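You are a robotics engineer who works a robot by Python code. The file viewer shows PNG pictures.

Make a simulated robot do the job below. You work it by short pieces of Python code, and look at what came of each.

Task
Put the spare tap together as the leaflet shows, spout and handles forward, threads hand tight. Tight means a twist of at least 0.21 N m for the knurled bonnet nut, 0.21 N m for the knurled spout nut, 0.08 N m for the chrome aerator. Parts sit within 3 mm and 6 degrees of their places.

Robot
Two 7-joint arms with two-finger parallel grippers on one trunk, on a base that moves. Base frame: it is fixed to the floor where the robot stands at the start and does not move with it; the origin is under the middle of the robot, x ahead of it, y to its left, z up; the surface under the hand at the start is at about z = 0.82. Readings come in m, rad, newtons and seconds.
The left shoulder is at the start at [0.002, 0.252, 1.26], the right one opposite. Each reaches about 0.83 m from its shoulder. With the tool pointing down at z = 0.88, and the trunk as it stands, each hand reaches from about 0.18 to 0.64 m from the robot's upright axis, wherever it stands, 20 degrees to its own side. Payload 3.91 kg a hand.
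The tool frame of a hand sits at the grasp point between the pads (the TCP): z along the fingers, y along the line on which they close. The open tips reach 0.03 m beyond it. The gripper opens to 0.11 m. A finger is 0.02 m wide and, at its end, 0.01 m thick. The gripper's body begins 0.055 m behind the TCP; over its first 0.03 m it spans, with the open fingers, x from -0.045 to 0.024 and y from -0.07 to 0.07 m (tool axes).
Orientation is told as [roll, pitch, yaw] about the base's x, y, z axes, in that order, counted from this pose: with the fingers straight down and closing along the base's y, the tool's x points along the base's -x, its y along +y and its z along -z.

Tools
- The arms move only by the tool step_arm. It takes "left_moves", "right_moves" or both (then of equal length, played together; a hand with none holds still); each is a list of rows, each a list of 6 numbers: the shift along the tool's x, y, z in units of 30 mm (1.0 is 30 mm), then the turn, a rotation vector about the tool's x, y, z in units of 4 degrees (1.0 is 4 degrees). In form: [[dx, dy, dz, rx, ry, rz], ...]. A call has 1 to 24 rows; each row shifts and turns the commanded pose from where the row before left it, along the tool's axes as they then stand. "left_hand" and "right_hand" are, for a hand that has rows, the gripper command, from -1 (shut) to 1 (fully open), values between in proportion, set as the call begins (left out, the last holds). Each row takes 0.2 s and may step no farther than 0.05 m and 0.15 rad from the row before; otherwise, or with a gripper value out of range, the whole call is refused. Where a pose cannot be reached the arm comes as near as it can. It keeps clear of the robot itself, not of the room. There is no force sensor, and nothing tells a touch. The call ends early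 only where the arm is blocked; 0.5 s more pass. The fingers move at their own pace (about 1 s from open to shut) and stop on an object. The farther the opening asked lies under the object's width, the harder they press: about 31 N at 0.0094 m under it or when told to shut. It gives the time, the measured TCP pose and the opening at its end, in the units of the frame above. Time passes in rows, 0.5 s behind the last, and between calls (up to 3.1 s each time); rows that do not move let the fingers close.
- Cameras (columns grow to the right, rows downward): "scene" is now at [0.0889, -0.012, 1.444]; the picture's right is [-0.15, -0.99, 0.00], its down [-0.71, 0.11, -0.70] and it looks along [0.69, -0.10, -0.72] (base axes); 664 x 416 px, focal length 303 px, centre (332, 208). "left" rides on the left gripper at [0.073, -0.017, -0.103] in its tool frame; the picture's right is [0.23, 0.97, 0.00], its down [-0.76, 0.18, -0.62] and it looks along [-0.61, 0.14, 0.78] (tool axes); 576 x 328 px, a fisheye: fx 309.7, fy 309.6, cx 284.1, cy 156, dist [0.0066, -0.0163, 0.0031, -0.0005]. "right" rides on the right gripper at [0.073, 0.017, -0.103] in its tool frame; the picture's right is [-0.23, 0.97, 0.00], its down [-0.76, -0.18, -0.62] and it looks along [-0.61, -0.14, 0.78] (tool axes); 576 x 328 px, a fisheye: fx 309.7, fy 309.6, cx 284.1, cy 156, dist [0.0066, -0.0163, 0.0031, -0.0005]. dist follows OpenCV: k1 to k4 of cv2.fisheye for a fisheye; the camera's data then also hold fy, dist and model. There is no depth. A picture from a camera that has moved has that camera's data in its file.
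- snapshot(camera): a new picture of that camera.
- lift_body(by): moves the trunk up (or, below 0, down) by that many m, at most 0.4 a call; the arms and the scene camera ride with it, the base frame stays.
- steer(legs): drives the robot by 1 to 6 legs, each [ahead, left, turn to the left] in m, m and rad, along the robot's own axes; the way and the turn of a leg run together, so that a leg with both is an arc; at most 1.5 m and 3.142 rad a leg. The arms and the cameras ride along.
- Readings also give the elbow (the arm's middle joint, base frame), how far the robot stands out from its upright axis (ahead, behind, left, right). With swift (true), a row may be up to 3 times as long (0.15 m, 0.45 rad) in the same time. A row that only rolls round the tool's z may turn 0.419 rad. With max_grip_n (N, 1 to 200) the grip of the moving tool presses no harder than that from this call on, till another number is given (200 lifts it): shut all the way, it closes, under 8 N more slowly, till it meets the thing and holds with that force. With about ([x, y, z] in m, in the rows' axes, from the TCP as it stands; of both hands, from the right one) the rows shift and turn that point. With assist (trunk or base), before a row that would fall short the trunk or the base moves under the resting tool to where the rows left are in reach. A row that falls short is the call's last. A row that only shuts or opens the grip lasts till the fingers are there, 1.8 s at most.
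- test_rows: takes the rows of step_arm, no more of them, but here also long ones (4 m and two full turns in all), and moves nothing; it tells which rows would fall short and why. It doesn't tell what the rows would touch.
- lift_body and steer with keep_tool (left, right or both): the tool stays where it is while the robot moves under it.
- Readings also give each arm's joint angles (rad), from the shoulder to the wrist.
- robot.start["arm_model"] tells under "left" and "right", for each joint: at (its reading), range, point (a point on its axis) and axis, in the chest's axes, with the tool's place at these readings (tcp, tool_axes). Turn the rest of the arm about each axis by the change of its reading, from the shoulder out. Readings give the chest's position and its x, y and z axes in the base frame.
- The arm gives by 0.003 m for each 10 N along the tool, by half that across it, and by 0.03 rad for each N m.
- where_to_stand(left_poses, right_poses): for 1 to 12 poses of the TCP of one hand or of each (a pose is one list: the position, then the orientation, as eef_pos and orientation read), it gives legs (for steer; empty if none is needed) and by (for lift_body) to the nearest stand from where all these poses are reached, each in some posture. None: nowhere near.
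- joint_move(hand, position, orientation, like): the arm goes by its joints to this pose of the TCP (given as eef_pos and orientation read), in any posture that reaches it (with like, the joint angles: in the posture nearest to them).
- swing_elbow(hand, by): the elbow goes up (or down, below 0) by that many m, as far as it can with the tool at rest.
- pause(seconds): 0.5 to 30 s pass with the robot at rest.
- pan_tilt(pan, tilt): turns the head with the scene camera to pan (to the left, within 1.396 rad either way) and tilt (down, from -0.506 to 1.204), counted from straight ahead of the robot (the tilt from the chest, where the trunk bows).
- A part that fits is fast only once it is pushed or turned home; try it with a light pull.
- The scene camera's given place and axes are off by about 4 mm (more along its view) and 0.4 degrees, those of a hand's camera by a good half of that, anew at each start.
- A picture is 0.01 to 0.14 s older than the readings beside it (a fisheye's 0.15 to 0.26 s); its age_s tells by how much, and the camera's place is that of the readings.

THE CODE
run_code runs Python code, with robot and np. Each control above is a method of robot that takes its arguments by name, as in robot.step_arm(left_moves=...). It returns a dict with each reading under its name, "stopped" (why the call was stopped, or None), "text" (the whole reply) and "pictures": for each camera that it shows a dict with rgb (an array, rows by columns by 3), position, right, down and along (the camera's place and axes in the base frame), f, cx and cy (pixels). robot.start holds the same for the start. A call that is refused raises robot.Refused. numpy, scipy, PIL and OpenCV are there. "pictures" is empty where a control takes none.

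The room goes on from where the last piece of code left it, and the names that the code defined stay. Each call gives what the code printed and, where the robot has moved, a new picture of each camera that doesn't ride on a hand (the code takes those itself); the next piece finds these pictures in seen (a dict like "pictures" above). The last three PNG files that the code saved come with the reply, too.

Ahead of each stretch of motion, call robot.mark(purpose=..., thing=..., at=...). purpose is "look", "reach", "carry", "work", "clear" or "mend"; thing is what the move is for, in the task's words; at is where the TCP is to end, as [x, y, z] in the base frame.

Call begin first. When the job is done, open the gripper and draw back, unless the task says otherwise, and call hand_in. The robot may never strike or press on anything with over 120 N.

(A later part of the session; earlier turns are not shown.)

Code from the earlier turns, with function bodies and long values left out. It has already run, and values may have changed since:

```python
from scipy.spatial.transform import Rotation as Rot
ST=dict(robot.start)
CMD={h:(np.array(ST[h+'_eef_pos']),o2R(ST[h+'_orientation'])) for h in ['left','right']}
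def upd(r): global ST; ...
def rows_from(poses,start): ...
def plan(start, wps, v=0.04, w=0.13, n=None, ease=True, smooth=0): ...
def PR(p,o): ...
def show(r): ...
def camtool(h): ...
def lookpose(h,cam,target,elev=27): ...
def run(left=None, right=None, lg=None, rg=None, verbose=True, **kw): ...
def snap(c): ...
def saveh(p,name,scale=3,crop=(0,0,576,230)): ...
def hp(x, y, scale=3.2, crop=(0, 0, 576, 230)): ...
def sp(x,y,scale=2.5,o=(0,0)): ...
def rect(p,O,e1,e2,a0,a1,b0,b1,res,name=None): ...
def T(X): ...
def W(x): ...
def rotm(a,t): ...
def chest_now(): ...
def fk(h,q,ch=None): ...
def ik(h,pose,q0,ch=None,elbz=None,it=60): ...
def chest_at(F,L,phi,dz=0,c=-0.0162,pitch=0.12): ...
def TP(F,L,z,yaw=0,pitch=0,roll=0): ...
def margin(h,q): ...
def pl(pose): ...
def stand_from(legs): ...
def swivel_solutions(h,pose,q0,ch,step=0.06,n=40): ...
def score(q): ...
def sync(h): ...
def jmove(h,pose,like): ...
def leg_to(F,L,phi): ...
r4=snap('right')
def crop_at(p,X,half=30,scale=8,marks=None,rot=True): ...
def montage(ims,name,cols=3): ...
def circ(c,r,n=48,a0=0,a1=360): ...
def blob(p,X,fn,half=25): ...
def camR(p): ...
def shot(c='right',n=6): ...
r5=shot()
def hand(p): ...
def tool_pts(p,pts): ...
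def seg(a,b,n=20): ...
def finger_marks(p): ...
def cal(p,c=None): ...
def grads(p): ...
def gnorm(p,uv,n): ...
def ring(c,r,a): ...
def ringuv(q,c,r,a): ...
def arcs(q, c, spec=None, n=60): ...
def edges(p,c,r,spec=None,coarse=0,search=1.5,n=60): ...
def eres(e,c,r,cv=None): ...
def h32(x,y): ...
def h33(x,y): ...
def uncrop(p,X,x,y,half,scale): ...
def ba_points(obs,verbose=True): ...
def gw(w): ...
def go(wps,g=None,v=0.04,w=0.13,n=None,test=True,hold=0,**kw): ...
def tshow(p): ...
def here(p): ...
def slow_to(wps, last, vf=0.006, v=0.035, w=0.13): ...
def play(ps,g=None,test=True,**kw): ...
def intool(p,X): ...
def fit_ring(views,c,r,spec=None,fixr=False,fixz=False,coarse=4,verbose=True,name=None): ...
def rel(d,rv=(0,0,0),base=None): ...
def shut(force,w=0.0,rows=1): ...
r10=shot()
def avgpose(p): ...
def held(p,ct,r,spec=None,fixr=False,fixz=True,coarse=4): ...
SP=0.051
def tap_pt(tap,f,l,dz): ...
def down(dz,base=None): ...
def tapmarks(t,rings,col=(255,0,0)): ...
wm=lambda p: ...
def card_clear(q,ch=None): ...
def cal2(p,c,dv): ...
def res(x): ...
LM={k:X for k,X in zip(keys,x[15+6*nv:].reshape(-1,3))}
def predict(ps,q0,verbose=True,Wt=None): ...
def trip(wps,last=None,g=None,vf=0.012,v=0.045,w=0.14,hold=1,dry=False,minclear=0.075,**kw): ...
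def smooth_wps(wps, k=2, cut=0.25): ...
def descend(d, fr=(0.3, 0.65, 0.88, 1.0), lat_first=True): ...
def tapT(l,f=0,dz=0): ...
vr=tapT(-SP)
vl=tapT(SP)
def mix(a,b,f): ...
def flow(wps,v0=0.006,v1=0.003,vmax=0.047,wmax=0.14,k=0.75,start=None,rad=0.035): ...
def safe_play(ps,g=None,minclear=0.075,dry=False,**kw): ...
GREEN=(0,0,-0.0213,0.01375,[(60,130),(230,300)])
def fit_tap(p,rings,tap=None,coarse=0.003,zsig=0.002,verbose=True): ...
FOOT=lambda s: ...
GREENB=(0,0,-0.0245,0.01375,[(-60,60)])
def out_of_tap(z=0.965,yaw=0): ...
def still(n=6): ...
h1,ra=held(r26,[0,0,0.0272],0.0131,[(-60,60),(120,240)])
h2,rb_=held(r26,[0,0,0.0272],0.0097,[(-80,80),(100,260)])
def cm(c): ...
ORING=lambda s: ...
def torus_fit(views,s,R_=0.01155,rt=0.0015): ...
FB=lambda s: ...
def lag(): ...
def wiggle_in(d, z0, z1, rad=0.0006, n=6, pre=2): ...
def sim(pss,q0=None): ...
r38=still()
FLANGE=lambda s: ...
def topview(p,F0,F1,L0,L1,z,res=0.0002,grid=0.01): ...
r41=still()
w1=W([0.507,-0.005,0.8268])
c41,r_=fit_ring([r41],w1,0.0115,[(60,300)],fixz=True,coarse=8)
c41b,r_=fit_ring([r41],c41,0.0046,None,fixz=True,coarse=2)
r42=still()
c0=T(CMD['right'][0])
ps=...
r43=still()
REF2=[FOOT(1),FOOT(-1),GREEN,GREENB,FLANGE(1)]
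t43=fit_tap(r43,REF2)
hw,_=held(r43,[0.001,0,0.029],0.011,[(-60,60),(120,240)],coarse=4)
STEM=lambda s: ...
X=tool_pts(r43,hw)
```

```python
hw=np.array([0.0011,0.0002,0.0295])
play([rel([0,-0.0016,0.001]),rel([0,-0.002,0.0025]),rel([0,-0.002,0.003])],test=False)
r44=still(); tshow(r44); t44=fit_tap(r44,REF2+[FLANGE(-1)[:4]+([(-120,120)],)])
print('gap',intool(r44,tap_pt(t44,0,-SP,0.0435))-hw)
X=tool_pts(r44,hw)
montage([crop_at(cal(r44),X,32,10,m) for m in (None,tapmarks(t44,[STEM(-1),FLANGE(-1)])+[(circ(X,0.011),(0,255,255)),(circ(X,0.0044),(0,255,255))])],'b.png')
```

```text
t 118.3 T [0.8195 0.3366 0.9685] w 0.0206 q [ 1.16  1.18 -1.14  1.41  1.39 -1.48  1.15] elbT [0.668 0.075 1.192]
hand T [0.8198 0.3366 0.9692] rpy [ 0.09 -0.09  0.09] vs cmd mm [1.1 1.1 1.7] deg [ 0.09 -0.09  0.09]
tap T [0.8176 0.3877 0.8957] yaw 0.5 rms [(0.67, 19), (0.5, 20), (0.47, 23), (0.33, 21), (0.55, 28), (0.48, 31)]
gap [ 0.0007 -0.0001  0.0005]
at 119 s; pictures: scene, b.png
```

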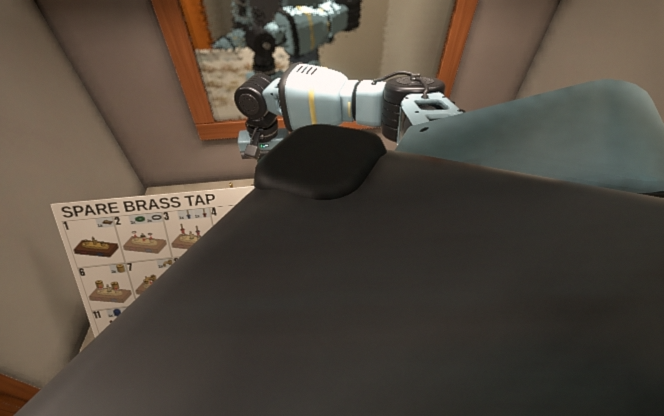

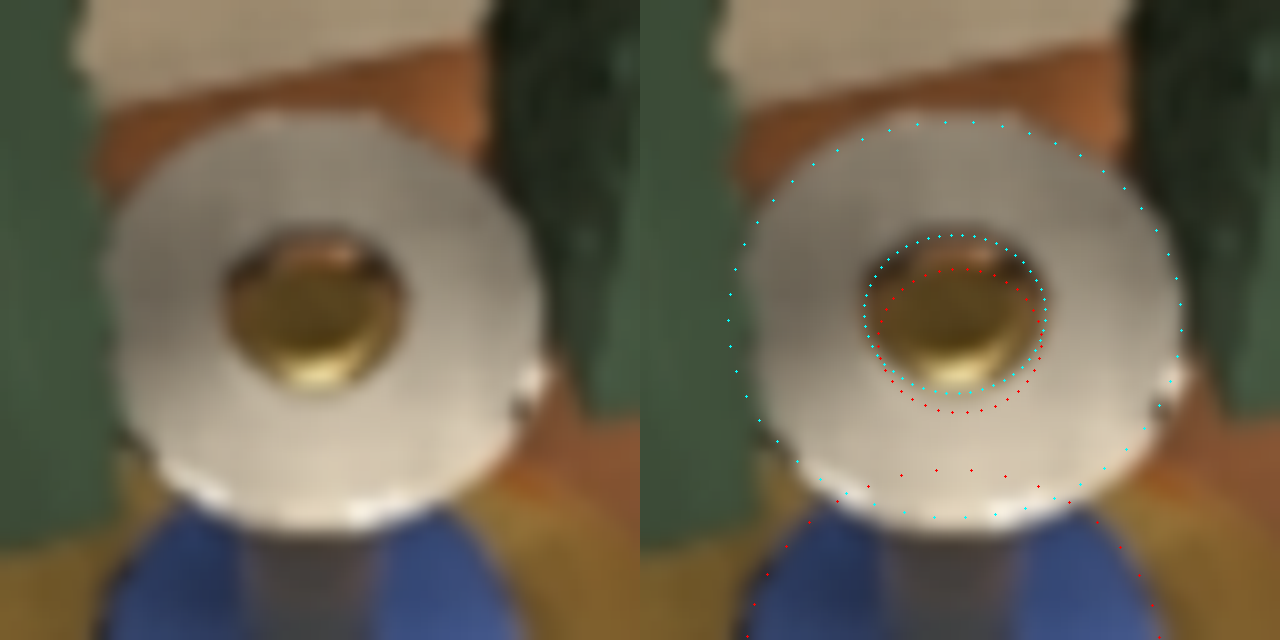

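```python
play([rel([0.0002,0,z]) for z in (0.0015,0.0035,0.006,0.010)],test=False); print(lag())
r45=still(); tshow(r45)
X=tool_pts(r45,hw)
montage([crop_at(cal(r45),X,32,10,m) for m in (None,[(circ(X,0.011),(0,255,255)),(circ(X,0.0044),(0,255,255))])],'b.png')
t45=fit_tap(r45,REF2); print('gap',intool(r45,tap_pt(t45,0,-SP,0.003))-hw)
```

```text
t 120.1 T [0.8185 0.3356 0.9595] w 0.0206 q [ 1.14  1.18 -1.14  1.4   1.39 -1.45  1.15] elbT [0.668 0.066 1.19 ]
0.0012364358943550702
hand T [0.8178 0.3354 0.9588] rpy [ 0.05 -0.05  0.01] vs cmd mm [-0.8 -0.1  1.3] deg [ 0.05 -0.05  0.01]
tap T [0.8169 0.3874 0.8952] yaw 0.38 rms [(0.59, 18), (0.54, 20), (0.46, 22), (0.22, 21), (0.53, 28)]
gap [-0.0005  0.0007  0.0312]
at 121 s; pictures: scene, b.png
```

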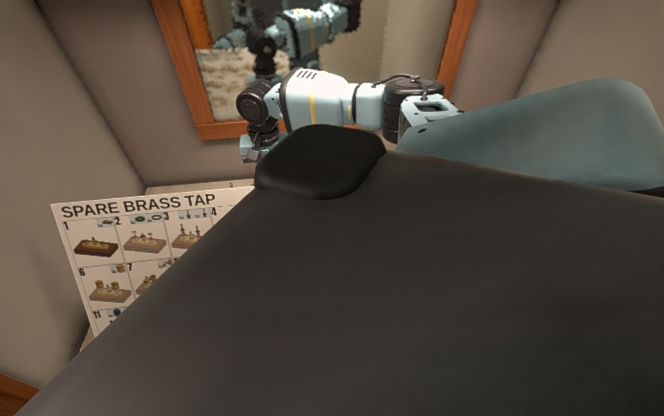

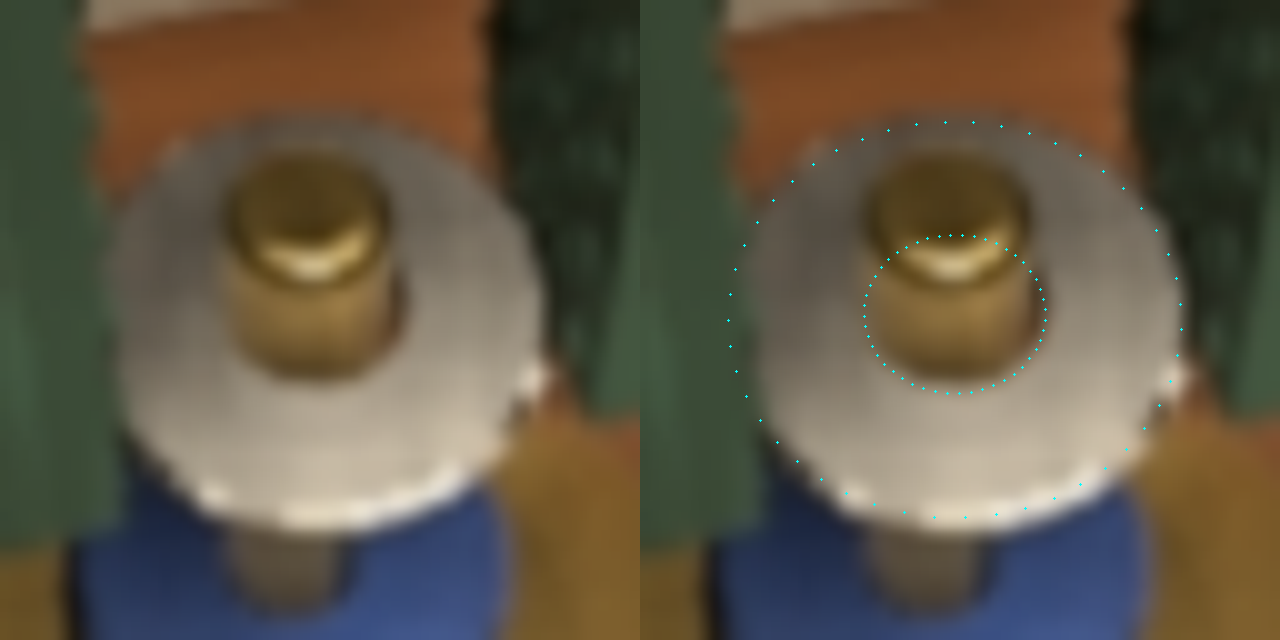

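```python
play([rel([-0.0002,0.0004,z]) for z in (0.005,0.013,0.021,0.027,0.030)],test=False); print(lag())
robot.mark(purpose='clear',thing='white washer',at=[float(x) for x in W([vr[0],vr[1],0.98])])
play([CMD['right']],g=0.034,test=False)
r46=still(); tshow(r46); t46=fit_tap(r46,REF2); print('gap',intool(r46,tap_pt(t46,0,-SP,0.003))-hw)
X=tap_pt(t46,0,-SP,0.0045)
montage([crop_at(cal(r46),X,36,10,m) for m in (None,[(circ(X,0.011),(0,255,255))])],'b.png')
c0=T(CMD['right'][0])
ps=flow([TP(c0[0],c0[1],0.98),TP(0.78,0.18,0.975),TP(0.60,-0.09,0.925),TP(0.508,-0.20,0.905),TP(0.508,-0.213,0.895),TP(0.508,-0.213,0.872)],v0=0.01,v1=0.005,rad=0.015)
print(np.round([T(p[0]) for p in ps],3)); safe_play(ps+ps[-1:],dry=True)
print(robot.test_rows(right_moves=rows_from(ps+[down(0.02,ps[-1])],CMD['right']))['text'])
```

```text
t 121.9 T [0.8181 0.3361 0.9301] w 0.0206 q [ 1.09  1.15 -1.15  1.37  1.37 -1.39  1.14] elbT [0.666 0.075 1.177]
0.001829242151065058
t 122.5 T [0.818  0.3359 0.93  ] w 0.0342 q [ 1.09  1.15 -1.15  1.37  1.37 -1.39  1.14] elbT [0.665 0.077 1.177]
hand T [0.8178 0.3366 0.9294] rpy [ 0.11 -0.09  0.01] vs cmd mm [-0.9  0.8  1.9] deg [ 0.11 -0.09  0.01]
tap T [0.8171 0.3881 0.8952] yaw 0.42 rms [(0.44, 16), (0.44, 21), (0.6, 20), (0.26, 21), (0.68, 24)]
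gap [-0.0007  0.0002  0.0017]
[[ 0.819  0.336  0.938]
 [ 0.818  0.333  0.963]
 [ 0.809  0.298  0.978]
 [ 0.798  0.254  0.977]
 [ 0.787  0.211  0.976]
 [ 0.772  0.169  0.973]
 [ 0.748  0.132  0.966]
 [ 0.723  0.095  0.959]
 [ 0.699  0.058  0.952]
 [ 0.674  0.021  0.946]
 [ 0.65  -0.016  0.939]
 [ 0.625 -0.053  0.932]
 [ 0.6   -0.089  0.925]
 [ 0.572 -0.124  0.919]
 [ 0.543 -0.158  0.913]
 [ 0.516 -0.192  0.906]
 [ 0.508 -0.212  0.89 ]
 [ 0.508 -0.213  0.877]
 [ 0.508 -0.213  0.872]]
end q [ 1.21  2.45 -2.47  1.89  1.77 -0.33  0.06] elb [ 0.401 -0.19   1.351] min clear 0.129 at row 0 max j2 2.49 min margin [1.76 0.08 0.09 0.37 1.07 0.54 1.84] err 0.0
rows 20
every row is in reach
at 123 s; pictures: scene, b.png
```

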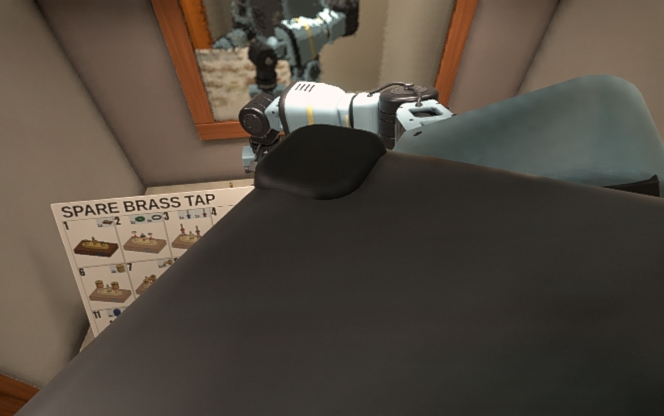

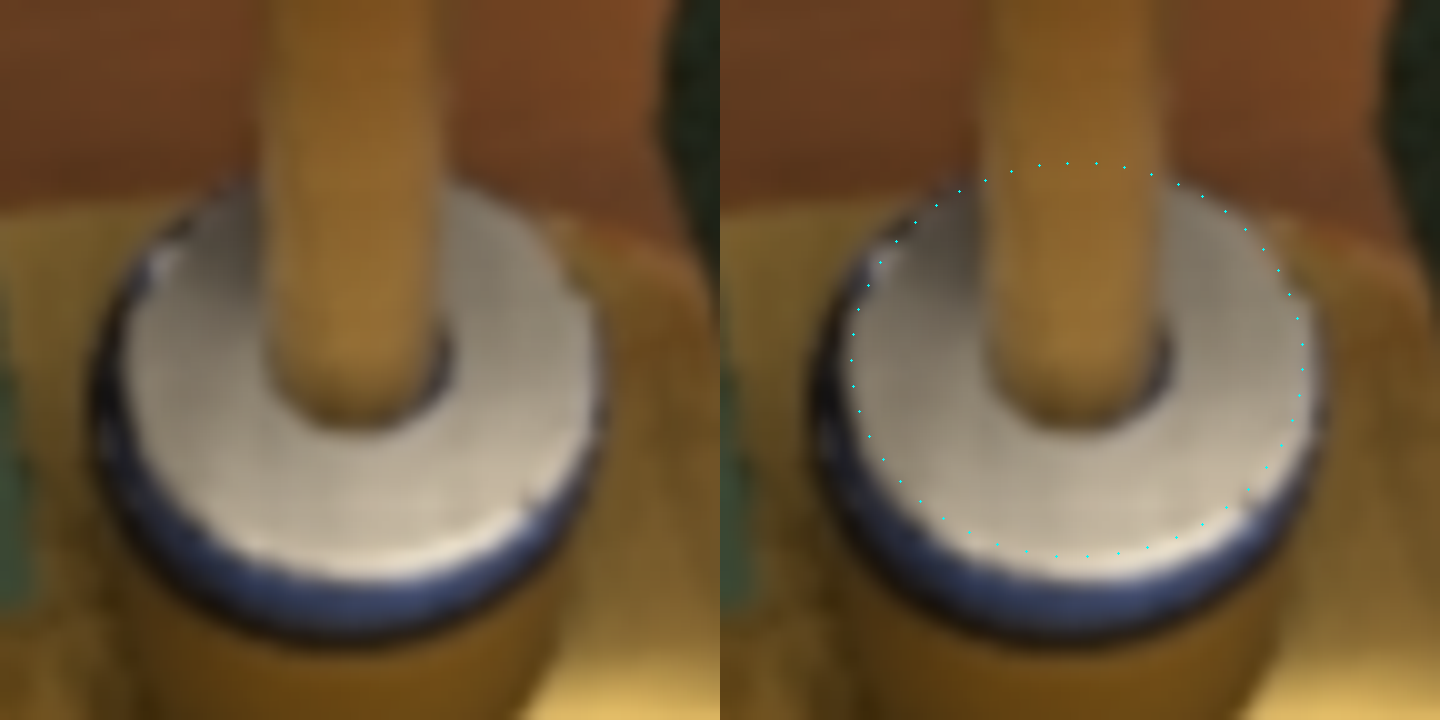

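```python
robot.mark(purpose='reach',thing='white washer',at=[float(x) for x in W([0.508,-0.213,0.856])])
ps=flow([TP(c0[0],c0[1],0.99),TP(0.78,0.18,0.975),TP(0.60,-0.09,0.925),TP(0.508,-0.20,0.905),TP(0.508,-0.213,0.895),TP(0.508,-0.213,0.872)],v0=0.01,v1=0.005,rad=0.012)
print(np.round([T(p[0]) for p in ps[:5]],3)); safe_play(ps+ps[-1:])
r47=still(); tshow(r47); saveh(r47,'a.png',3.2); print(lag())
c47,r_=fit_ring([r47],W([0.508,-0.213,0.8268]),0.0112,[(60,300)],fixz=True,coarse=8); print(intool(r47,c47))
```

```text
[[0.819 0.336 0.938]
 [0.819 0.335 0.964]
 [0.812 0.307 0.987]
 [0.801 0.263 0.983]
 [0.79  0.219 0.979]]
end q [ 1.21  2.45 -2.47  1.89  1.77 -0.33  0.06] elb [ 0.401 -0.19   1.351] min clear 0.129 at row 0 max j2 2.49 min margin [1.76 0.08 0.09 0.37 1.07 0.52 1.84] err 0.0
rows 20
t 127.3 T [ 0.5082 -0.213   0.8741] w 0.0342 q [ 1.16  2.41 -2.48  1.88  1.88 -0.27 -0.02] elbT [ 0.418 -0.184  1.36 ]
hand T [ 0.5094 -0.2125  0.8735] rpy [ 0.16 -0.22  0.01] vs cmd mm [1.4 0.5 1.5] deg [ 0.16 -0.22  0.01]
0.0019067163139910859
ring T [ 0.5095 -0.2133  0.8268] r 0.01128 rms [(0.36, 41)]
[ 0.     -0.0009  0.0467]
at 128 s; pictures: scene, a.png
```

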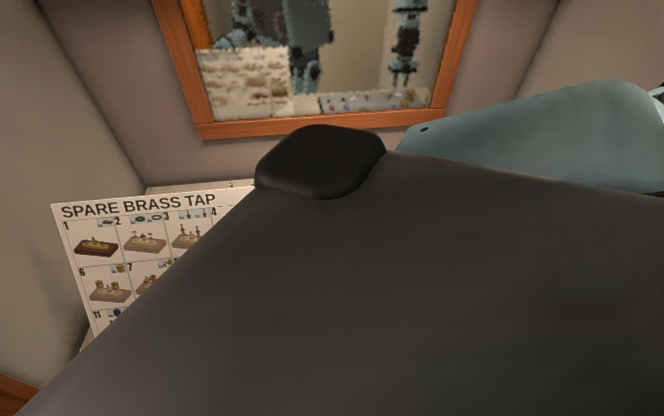

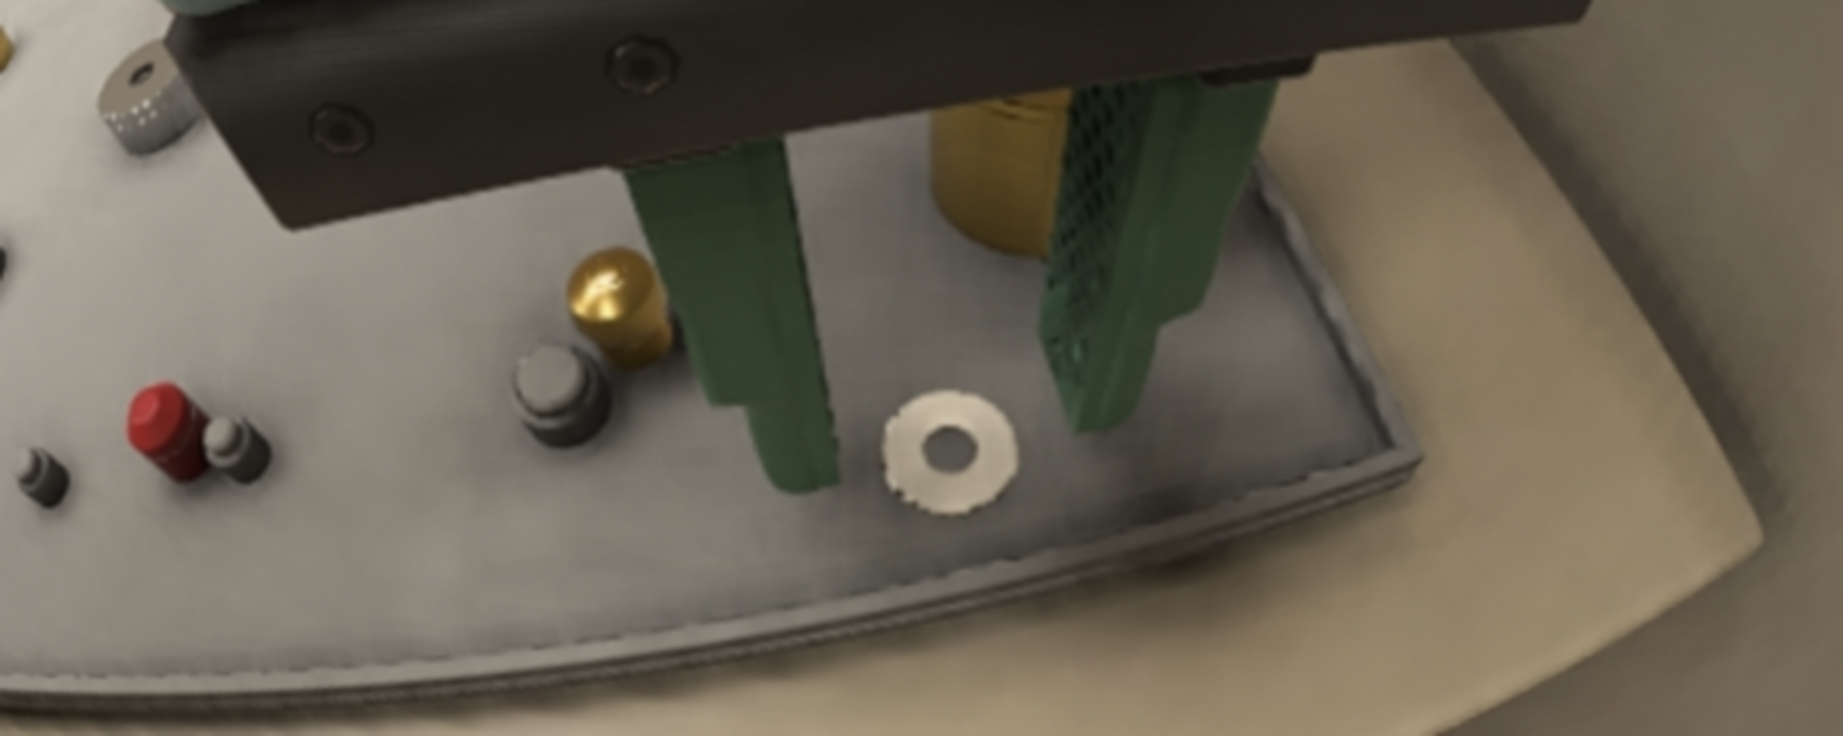

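```python
play(descend([0.0004,-0.0009,0.0188],fr=(0.4,0.75,0.93,1.0)),test=False); print(lag())
shut(12); print(lag())
assert 0.019<ST['right_width']<0.0235
robot.mark(purpose='carry',thing='white washer',at=[float(x) for x in W([vl[0],vl[1],0.928])])
c0=T(CMD['right'][0])
ps=flow([TP(c0[0],c0[1],0.90),TP(0.60,-0.09,0.93),TP(0.785,0.18,0.99),TP(vl[0]-0.002,0.34,0.997),TP(vl[0]+0.0005,vl[1]-0.001,0.995),TP(vl[0]+0.0005,vl[1]-0.001,0.970)],v0=0.005,v1=0.004,rad=0.012)
print(np.round([T(p[0]) for p in ps[-6:]],3)); safe_play(ps+ps[-1:])
r48=still(); tshow(r48); saveh(r48,'a.png',3.2); print(lag(),card_clear(ST['right_joint angles']))
REF2L=[FOOT(1),FOOT(-1),GREEN,GREENB,FLANGE(1)[:4]+([(-120,120)],),(0,-SP,0.0425,0.004,[(80,280)])]
t48=fit_tap(r48,REF2L)
h1,_=held(r48,[0.0,0,0.029],0.0113,[(-60,60),(120,240)],coarse=4); h2,_=held(r48,h1,0.0044,None,coarse=1); hw=(h1+h2)/2
print('gap',intool(r48,tap_pt(t48,0,SP,0.0435))-hw)
X=tool_pts(r48,hw)
montage([crop_at(cal(r48),X,32,10,m) for m in (None,tapmarks(t48,[STEM(1),FLANGE(1)])+[(circ(X,0.011),(0,255,255)),(circ(X,0.0044),(0,255,255))])]+[crop_at(cal(r48),tap_pt(t48,0,-SP,0.02),40,8,tapmarks(t48,[(0,-SP,0.0045,0.011),FOOT(-1),STEM(-1)]))],'b.png')
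```

```text
t 128.7 T [ 0.5089 -0.214   0.8588] w 0.0342 q [ 1.21  2.37 -2.54  1.85  1.87 -0.24  0.  ] elbT [ 0.425 -0.186  1.344]
0.005326570153983079
STOPPED t: 129.8
left_eef_pos: [0.3648, 0.457, 0.7535]
left_orientation: [-0.6, 0.217, 1.103]
left_width: 0.1098
left_joint angles: [0.089, 0.267, -0.583, 1.752, -2.407, 1.208, -2.217]
left_elbow: [-0.0162, 0.485, 0.9343]
right_eef_pos: [0.4541, -0.3133, 0.8589]
right_orientation: [0.001, -0.003, -0.209]
right_width: 0.0232
right_joint angles: [1.203, 2.365, -2.539, 1.85, 1.866, -0.237, 0.009]
right_elbow: [0.3763, -0.2679, 1.3451]
right joints allow a turn about the tool's z of: [3.142, -3.142]
trunk travel left (down, up): [-0.514, 0.0]
robot x, y, heading: [0.1917, 0.239, 0.757]
stands out: [0.326, 0.28, 0.396, 0.641]
chest position: [0.1784, 0.2242, 1.2629]
chest axes: [[0.7241, 0.6792, -0.1201], [-0.6841, 0.7294, -0.0001], [0.0875, 0.0822, 0.9928]]
head pan, tilt: [-1.098, 0.799]
stopped in row 1 (right hand): the arm was blocked; the commanded pose is now the measured one
t 129.8 T [ 0.5085 -0.214   0.8589] w 0.0232 q [ 1.2   2.37 -2.54  1.85  1.87 -0.24  0.01] elbT [ 0.423 -0.185  1.345]
0.005425433640135369
[[0.812 0.329 0.996]
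 [0.815 0.374 0.996]
 [0.817 0.418 0.995]
 [0.817 0.437 0.984]
 [0.817 0.438 0.974]
 [0.817 0.438 0.97 ]]
end q [ 1.05  0.76 -0.67  1.13  0.98 -1.73  1.07] elb [0.649 0.182 1.129] min clear 0.068 at row 21 max j2 2.44 min margin [1.51 0.13 0.02 0.36 0.97 0.22 1.87] err 0.0
rows 23
Traceback (most recent call last):
  File "code91", line 8, in <module>
    print(np.round([T(p[0]) for p in ps[-6:]],3)); safe_play(ps+ps[-1:])
                                                   ~~~~~~~~~^^^^^^^^^^^^
  File "code51", line 24, in safe_play
    assert min(card_clear(q)[0] for q,e in out)>minclear and max(e for q,e in out)<1e-3
           ^^^^^^^^^^^^^^^^^^^^^^^^^^^^^^^^^^^^^^^^^^^^^^^^^^^^^^^^^^^^^^^^^^^^^^^^^^^^
AssertionError
at 130 s; pictures: scene
```

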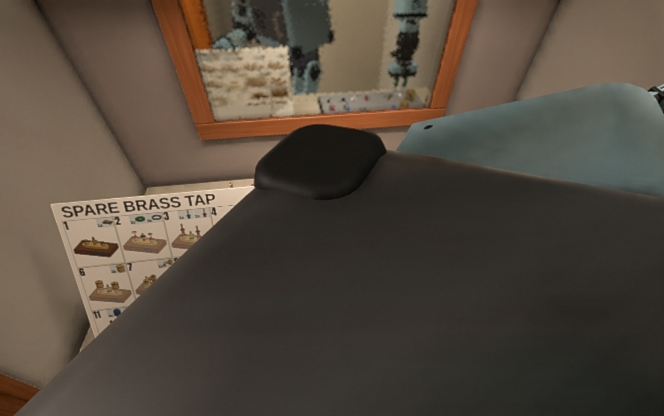

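```python
r48=still(); print(ST['right_width'])
def resync(p):
    a=hand(p); b=p['tcp_read']; c=fk('right',p['q'])
    pos=(a[0]+(b[0]-[0,0,0.0011])+(c[0]-[0,0,0.0011]))/3
    CMD['right']=(pos,Rot.from_matrix([a[1],b[1],c[1]]).mean().as_matrix())
resync(r48); tshow(r48)
montage([crop_at(cal(r48),tool_pts(r48,[0,0,0.029]),45,9)],'a.png')
hw,_=held(r48,[0,0,0.0285],0.0045,None,coarse=4)
```

```text
0.0232
hand T [ 0.5073 -0.2132  0.8571] rpy [-0.01 -0.31 -0.15] vs cmd mm [-1.3  0.5 -0.1] deg [-0.03 -0.05 -0.04]
held [0.0009 0.0004 0.0285] r 0.00446
at 130 s; pictures: scene, a.png
```

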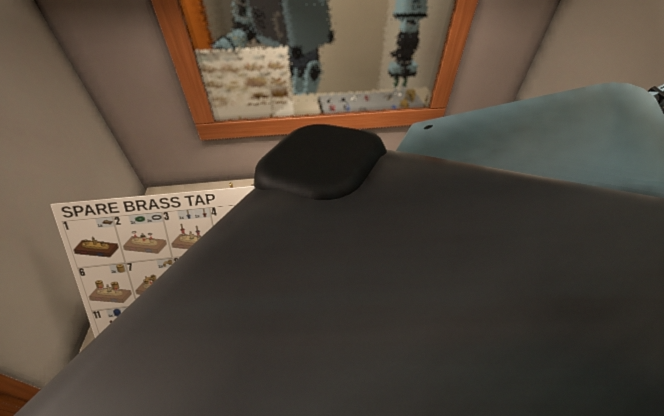

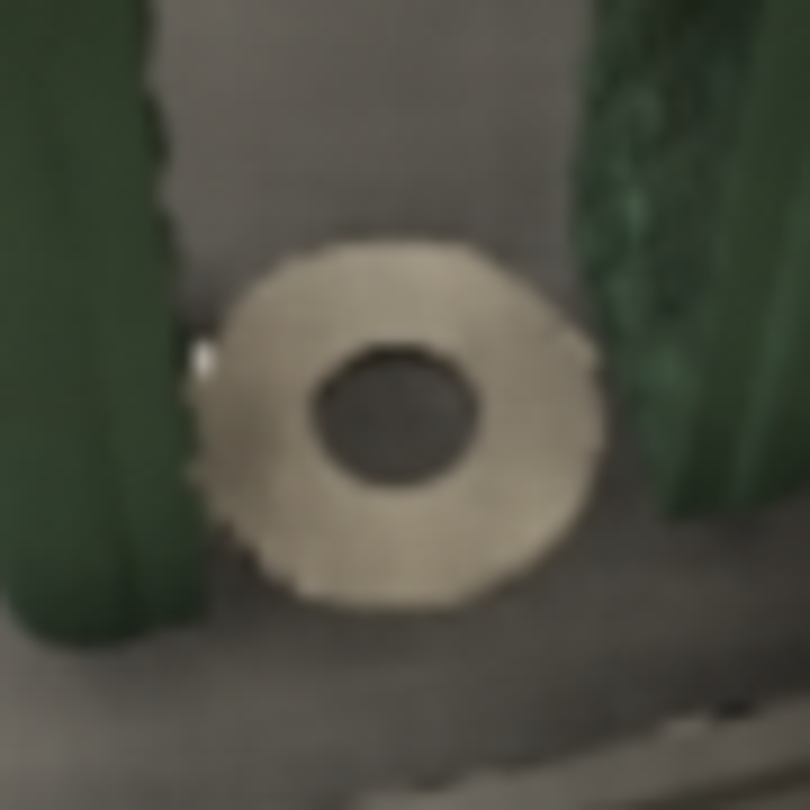

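```python
robot.mark(purpose='reach',thing='white washer',at=[float(x) for x in CMD['right'][0]])
play([down(0.0005)]*4,g=0.0,test=False,max_grip_n=12); print(lag())
c0=T(CMD['right'][0])
for via in ([TP(0.60,-0.09,0.93),TP(0.785,0.18,0.99)],[TP(0.54,-0.02,0.91),TP(0.62,0.08,0.94),TP(0.785,0.19,0.99)],[TP(0.55,-0.16,0.96),TP(0.72,-0.02,0.99),TP(0.8,0.19,0.99)]):
    ps=flow([TP(c0[0],c0[1],0.90)]+via+[TP(vl[0]-0.002,0.34,0.999),TP(vl[0]+0.0005,vl[1]-0.001,0.997),TP(vl[0]+0.0005,vl[1]-0.001,0.972)],v0=0.005,v1=0.004,rad=0.012)
    safe_play(ps+ps[-1:],dry=True)
```

```text
t 131.5 T [ 0.5086 -0.214   0.8588] w 0.0208 q [ 1.2   2.37 -2.54  1.85  1.87 -0.24  0.01] elbT [ 0.423 -0.185  1.345]
0.0016796034986794606
end q [ 1.06  0.77 -0.67  1.13  0.99 -1.73  1.07] elb [0.649 0.181 1.13 ] min clear 0.069 at row 21 max j2 2.43 min margin [1.52 0.13 0.04 0.36 0.97 0.22 1.87] err 0.0
rows 23
end q [-1.07  2.57  0.24  1.13  2.56 -0.88  0.9 ] elb [0.647 0.251 1.339] min clear 0.156 at row 11 max j2 2.57 min margin [0.08 0.   0.04 0.12 0.   1.13 2.1 ] err 0.0139
rows 23
end q [ 1.06  0.77 -0.68  1.13  0.99 -1.73  1.08] elb [0.65  0.181 1.131] min clear 0.07 at row 21 max j2 2.47 min margin [1.53 0.1  0.04 0.4  0.88 0.22 1.88] err 0.0
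rows 23
at 132 s; pictures: scene
```

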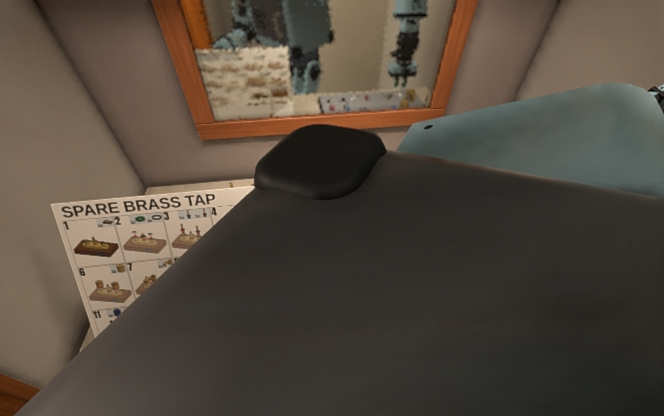

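```python
robot.mark(purpose='carry',thing='white washer',at=[float(x) for x in W([vl[0],vl[1],0.929])])
ps=flow([TP(c0[0],c0[1],0.90),TP(0.58,-0.13,0.945),TP(0.72,0.02,0.985),TP(0.80,0.22,0.997)],v0=0.005,v1=0.025,rad=0.015)
safe_play(ps)
q=np.array(ST['right_joint angles'])
ps=flow([TP(vl[0]-0.002,0.34,0.999),TP(vl[0]+0.0005,vl[1]-0.001,0.997),TP(vl[0]+0.0005,vl[1]-0.001,0.972)],v0=0.02,v1=0.004,rad=0.012)
for dz in (0,0.03,0.06,0.08):
    q1,e=ik('right',CMD['right'],q,elbz=fk('right',q)[2][3][2]+dz); predict(ps+[down(0.045,ps[-1])],q1)
```

```text
end q [ 0.43  1.54 -0.5   1.7   1.52 -1.39  1.1 ] elb [ 0.637 -0.036  1.244] min clear 0.185 at row 13 max j2 2.44 min margin [1.54 0.13 0.04 0.4  0.97 0.62 1.9 ] err 0.0
rows 15
t 135.0 T [0.8004 0.2199 0.9983] w 0.0208 q [ 0.44  1.53 -0.49  1.69  1.51 -1.4   1.1 ] elbT [ 0.638 -0.037  1.244]
end q [ 1.01  0.73 -0.68  1.07  0.96 -1.64  1.04] elb [0.641 0.185 1.114] min clear 0.048 at row 8 max j2 1.41 min margin [1.62 1.13 1.89 0.85 1.45 0.22 1.88] err 0.0
end q [ 1.81  0.76 -2.37  1.07  2.05 -1.01  1.09] elb [0.669 0.214 1.269] min clear 0.142 at row 8 max j2 1.44 min margin [0.58 1.12 0.   0.85 0.81 0.74 1.85] err 0.0005
end q [-1.15  2.48  0.48  1.08  2.32 -0.9   1.  ] elb [0.658 0.234 1.314] min clear 0.172 at row 8 max j2 2.48 min margin [0.   0.09 1.99 0.85 0.54 0.9  1.89] err 0.0507
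end q [-1.15  2.48  0.47  1.08  2.33 -0.89  0.99] elb [0.658 0.235 1.314] min clear 0.171 at row 8 max j2 2.48 min margin [0.   0.08 2.01 0.85 0.53 0.94 1.9 ] err 0.0493
at 135 s; pictures: scene
```

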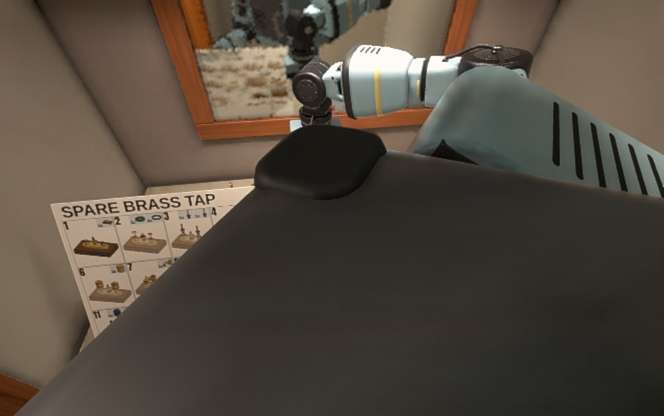

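```python
safe_play(flow([TP(vl[0]-0.002,0.35,0.999)],v0=0.025,v1=0.025))
ps=flow([TP(vl[0]+0.0005,vl[1]-0.001,0.997),TP(vl[0]+0.0005,vl[1]-0.001,0.972)],v0=0.02,v1=0.004,rad=0.012)
q=np.array(ST['right_joint angles'])
for dz in (0.04,0.06,0.07,0.08):
    q1,e=ik('right',CMD['right'],q,elbz=fk('right',q)[2][3][2]+dz); predict(ps+[down(0.045,ps[-1])],q1)
```

```text
end q [ 0.88  1.03 -0.57  1.43  1.15 -1.76  1.12] elb [0.657 0.089 1.143] min clear 0.125 at row 3 max j2 1.41 min margin [1.67 1.15 1.99 0.85 1.44 0.25 1.87] err 0.0
rows 4
t 136.3 T [0.8171 0.3514 0.9978] w 0.0208 q [ 0.89  1.01 -0.56  1.41  1.13 -1.77  1.1 ] elbT [0.659 0.09  1.141]
end q [ 1.13  0.82 -0.99  1.07  1.17 -1.52  1.11] elb [0.656 0.177 1.144] min clear 0.073 at row 5 max j2 1.06 min margin [1.76 1.22 1.58 1.03 1.58 0.35 1.83] err 0.0
end q [ 1.23  0.85 -1.18  1.07  1.29 -1.45  1.13] elb [0.662 0.175 1.162] min clear 0.087 at row 5 max j2 1.1 min margin [1.66 1.25 1.38 1.03 1.49 0.42 1.81] err 0.0
end q [ 1.28  0.86 -1.29  1.07  1.36 -1.41  1.14] elb [0.665 0.175 1.172] min clear 0.094 at row 5 max j2 1.11 min margin [1.6  1.26 1.28 1.03 1.44 0.47 1.81] err 0.0
end q [ 1.34  0.87 -1.4   1.07  1.42 -1.37  1.15] elb [0.668 0.176 1.183] min clear 0.101 at row 5 max j2 1.12 min margin [1.54 1.27 1.16 1.03 1.4  0.51 1.8 ] err 0.0
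at 136 s; pictures: scene
```

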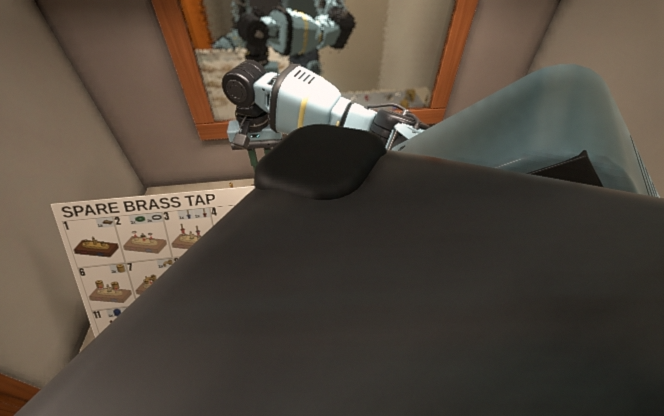

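```python
r=upd(robot.swing_elbow(hand='right',by=0.08)); print(T(r['right_elbow']),r['right_joint angles'],r['stopped'])
safe_play(ps+ps[-1:])
r49=still(); tshow(r49); saveh(r49,'a.png',3.2); print(lag(),card_clear(ST['right_joint angles']))
REF2L=[FOOT(1),FOOT(-1),GREEN,GREENB,FLANGE(1)[:4]+([(-120,120)],),(0,-SP,0.0425,0.004,[(80,280)])]
t49=fit_tap(r49,REF2L)
h1,_=held(r49,[0.0005,0,0.029],0.0113,[(-60,60),(120,240)],coarse=4); h2,_=held(r49,h1,0.0044,None,coarse=1); hw=(h1+h2)/2
print('gap',intool(r49,tap_pt(t49,0,SP,0.0435))-hw)
X=tool_pts(r49,hw)
montage([crop_at(cal(r49),X,32,10,m) for m in (None,tapmarks(t49,[STEM(1),FLANGE(1)])+[(circ(X,0.011),(0,255,255)),(circ(X,0.0044),(0,255,255))])]+[crop_at(cal(r49),tap_pt(t49,0,-SP,0.02),40,8,tapmarks(t49,[(0,-SP,0.0045,0.011),FOOT(-1),STEM(-1)]))],'b.png')
```

```text
[0.6731 0.0816 1.2225] [1.419, 1.183, -1.405, 1.415, 1.485, -1.468, 1.187] None
end q [ 1.43  0.92 -1.42  1.14  1.45 -1.45  1.18] elb [0.674 0.168 1.203] min clear 0.127 at row 4 max j2 1.13 min margin [1.51 1.32 1.15 1.11 1.39 0.52 1.8 ] err 0.0
rows 6
t 139.4 T [0.8177 0.4401 0.9708] w 0.0208 q [ 1.41  0.9  -1.39  1.12  1.44 -1.46  1.17] elbT [0.675 0.172 1.198]
hand T [0.8162 0.4393 0.971 ] rpy [-0.07  0.22 -0.03] vs cmd mm [-0.9  0.9 -1. ] deg [-0.07  0.22 -0.03]
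-0.0010485440199152762 (np.float64(0.124), np.float64(0.28), np.float64(0.15))
tap T [0.8157 0.3869 0.896 ] yaw 0.54 rms [(0.41, 17), (0.39, 16), (0.51, 23), (0.24, 21), (0.51, 37), (0.12, 33)]
held [0.001  0.0003 0.029 ] r 0.01158
held [0.0005 0.0002 0.029 ] r 0.00441
gap [ 0.0001 -0.0016  0.0025]
at 140 s; pictures: scene, a.png, b.png
```

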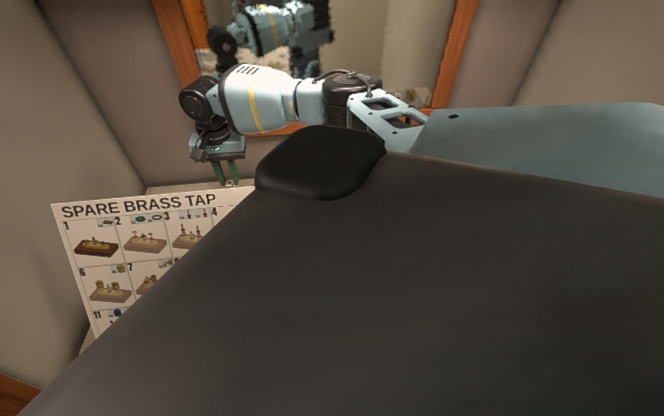

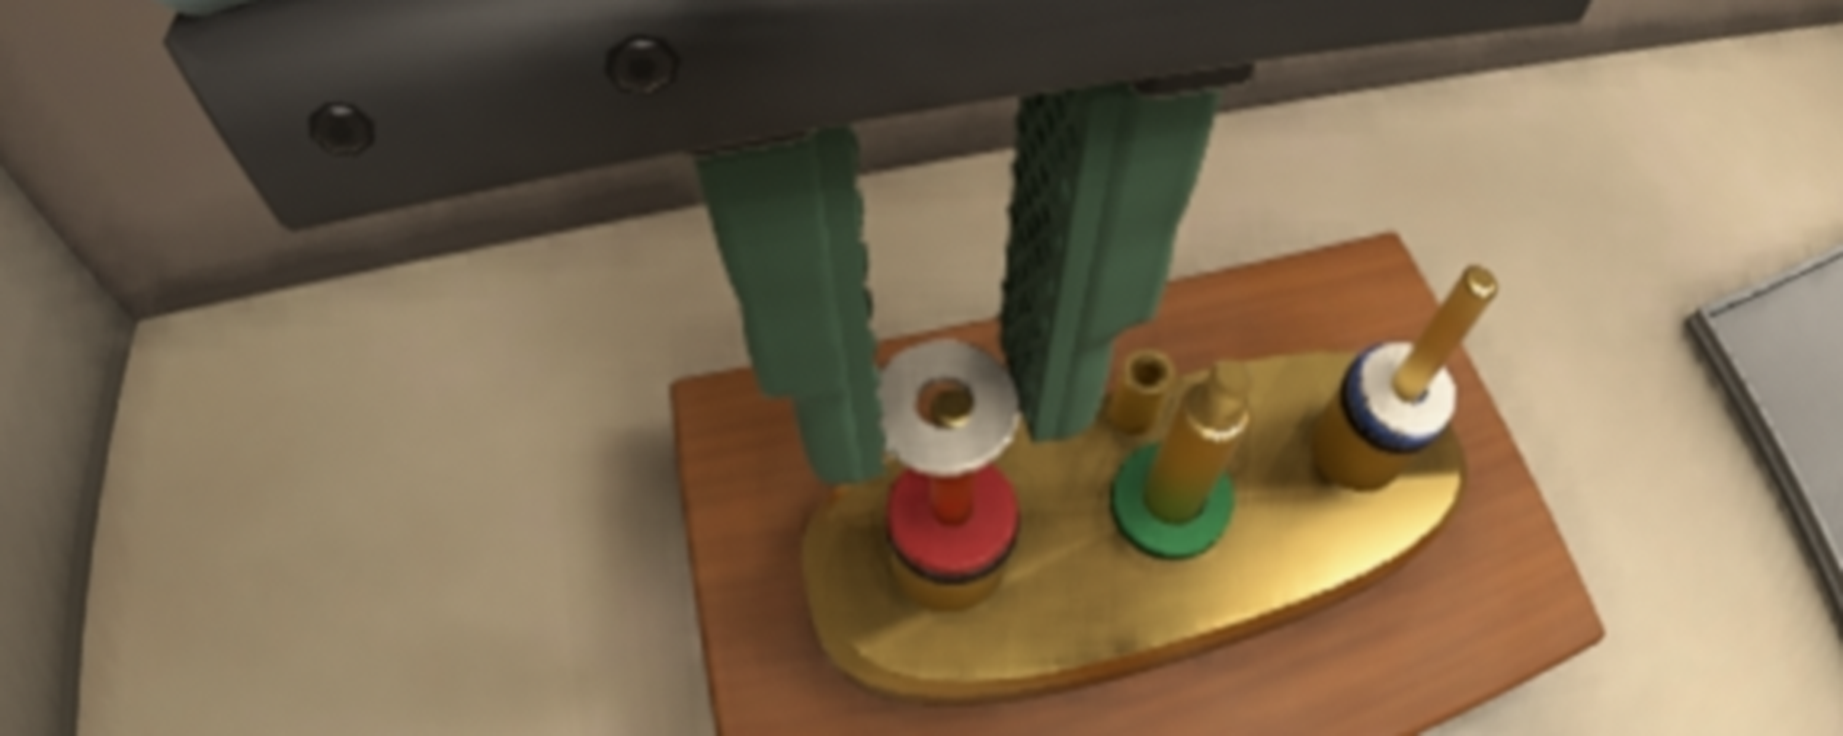

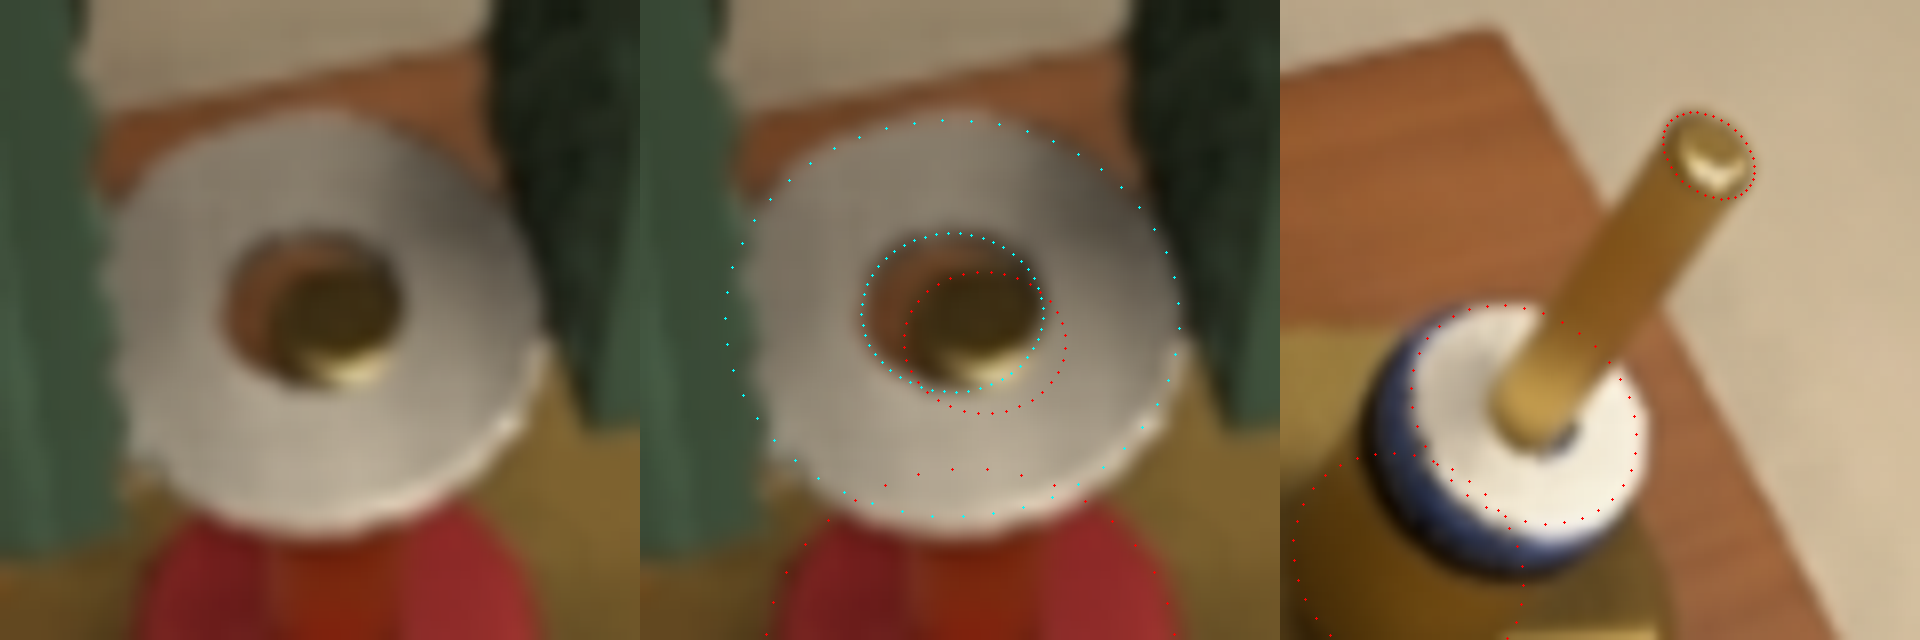

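```python
play([rel([-0.0001,-0.0014,z]) for z in (0.0003,0.001,0.0025,0.0045,0.007,0.011)],test=False); print(lag())
r50=still(); tshow(r50)
X=tool_pts(r50,hw)
montage([crop_at(cal(r50),X,32,10,m) for m in (None,[(circ(X,0.011),(0,255,255)),(circ(X,0.0044),(0,255,255))])],'b.png')
t50=fit_tap(r50,REF2L[:4]+REF2L[5:]); print('gap',intool(r50,tap_pt(t50,0,SP,0.003))-hw)
```

```text
t 141.6 T [0.8175 0.438  0.9613] w 0.0208 q [ 1.39  0.9  -1.39  1.11  1.43 -1.44  1.16] elbT [0.67  0.171 1.194]
-0.00043229294183988465
hand T [0.8172 0.4383 0.958 ] rpy [-0.01  0.18 -0.04] vs cmd mm [ 0.1  1.2 -3. ] deg [-0.01  0.18 -0.04]
tap T [0.8161 0.3883 0.8947] yaw 0.52 rms [(0.39, 17), (0.53, 17), (0.5, 23), (0.14, 21), (0.13, 33)]
gap [0.0007 0.0008 0.0312]
at 142 s; pictures: scene, b.png
```

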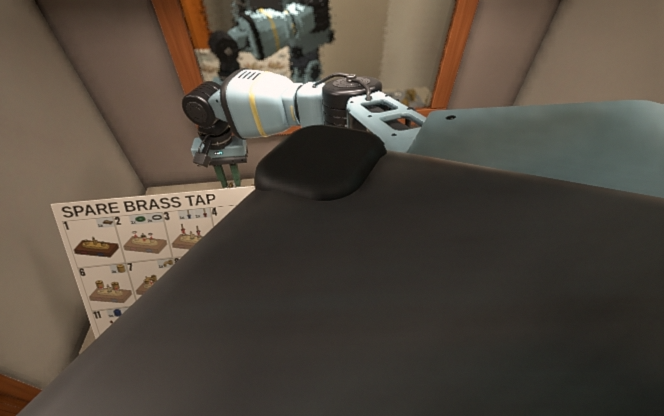

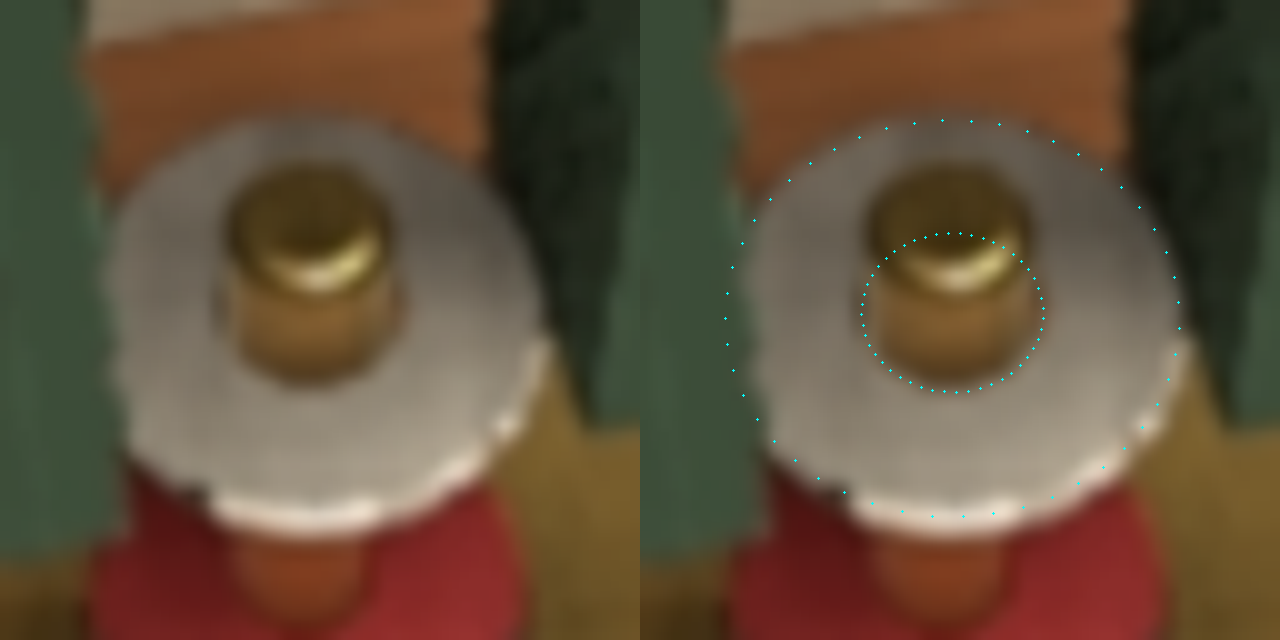

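```python
play([rel([0.0002,0.0003,z]) for z in (0.005,0.013,0.021,0.027,0.030)],test=False); print(lag())
robot.mark(purpose='clear',thing='white washer',at=[float(x) for x in W([vl[0],vl[1],0.98])])
play([CMD['right']],g=0.046,test=False)
r51=still(); tshow(r51); t51=fit_tap(r51,REF2L[:4]+REF2L[5:]); print('gap',intool(r51,tap_pt(t51,0,SP,0.003))-hw)
X=tap_pt(t51,0,SP,0.0045)
CMD['right']=(CMD['right'][0]-[0,0,0.0017],CMD['right'][1])
bn,rn=fit_ring([r4,r5,r10,r38],LM['bon1'],0.0165,[(80,280)],coarse=4)
montage([crop_at(cal(r51),X,36,9,m) for m in (None,[(circ(X,0.011),(0,255,255))])]+[crop_at(cal(r38),bn,36,9,[(circ(bn,rn),(255,0,0)),(circ(bn,0.0045),(255,0,0)),(circ(np.r_[bn[:2],0.8262],rn),(255,0,0))])],'b.png')
```

```text
t 143.3 T [0.8156 0.4373 0.9312] w 0.0208 q [ 1.34  0.88 -1.39  1.08  1.42 -1.39  1.15] elbT [0.667 0.175 1.184]
-0.00033811680560857926
t 143.9 T [0.8155 0.4371 0.9311] w 0.0457 q [ 1.34  0.88 -1.39  1.08  1.42 -1.38  1.15] elbT [0.667 0.175 1.184]
hand T [0.8173 0.4375 0.9297] rpy [-0.03  0.19  0.04] vs cmd mm [ 0.3  0.2 -1.3] deg [-0.03  0.19  0.04]
tap T [0.817  0.3881 0.8954] yaw 0.73 rms [(0.4, 19), (0.64, 17), (0.52, 16), (0.18, 21), (0.24, 33)]
gap [0.0001 0.0013 0.0023]
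ring T [ 0.6472 -0.0209  0.8411] r 0.01552 rms [(0.46, 29), (0.5, 32), (0.88, 13), (0.61, 25)]
at 144 s; pictures: scene, b.png
```

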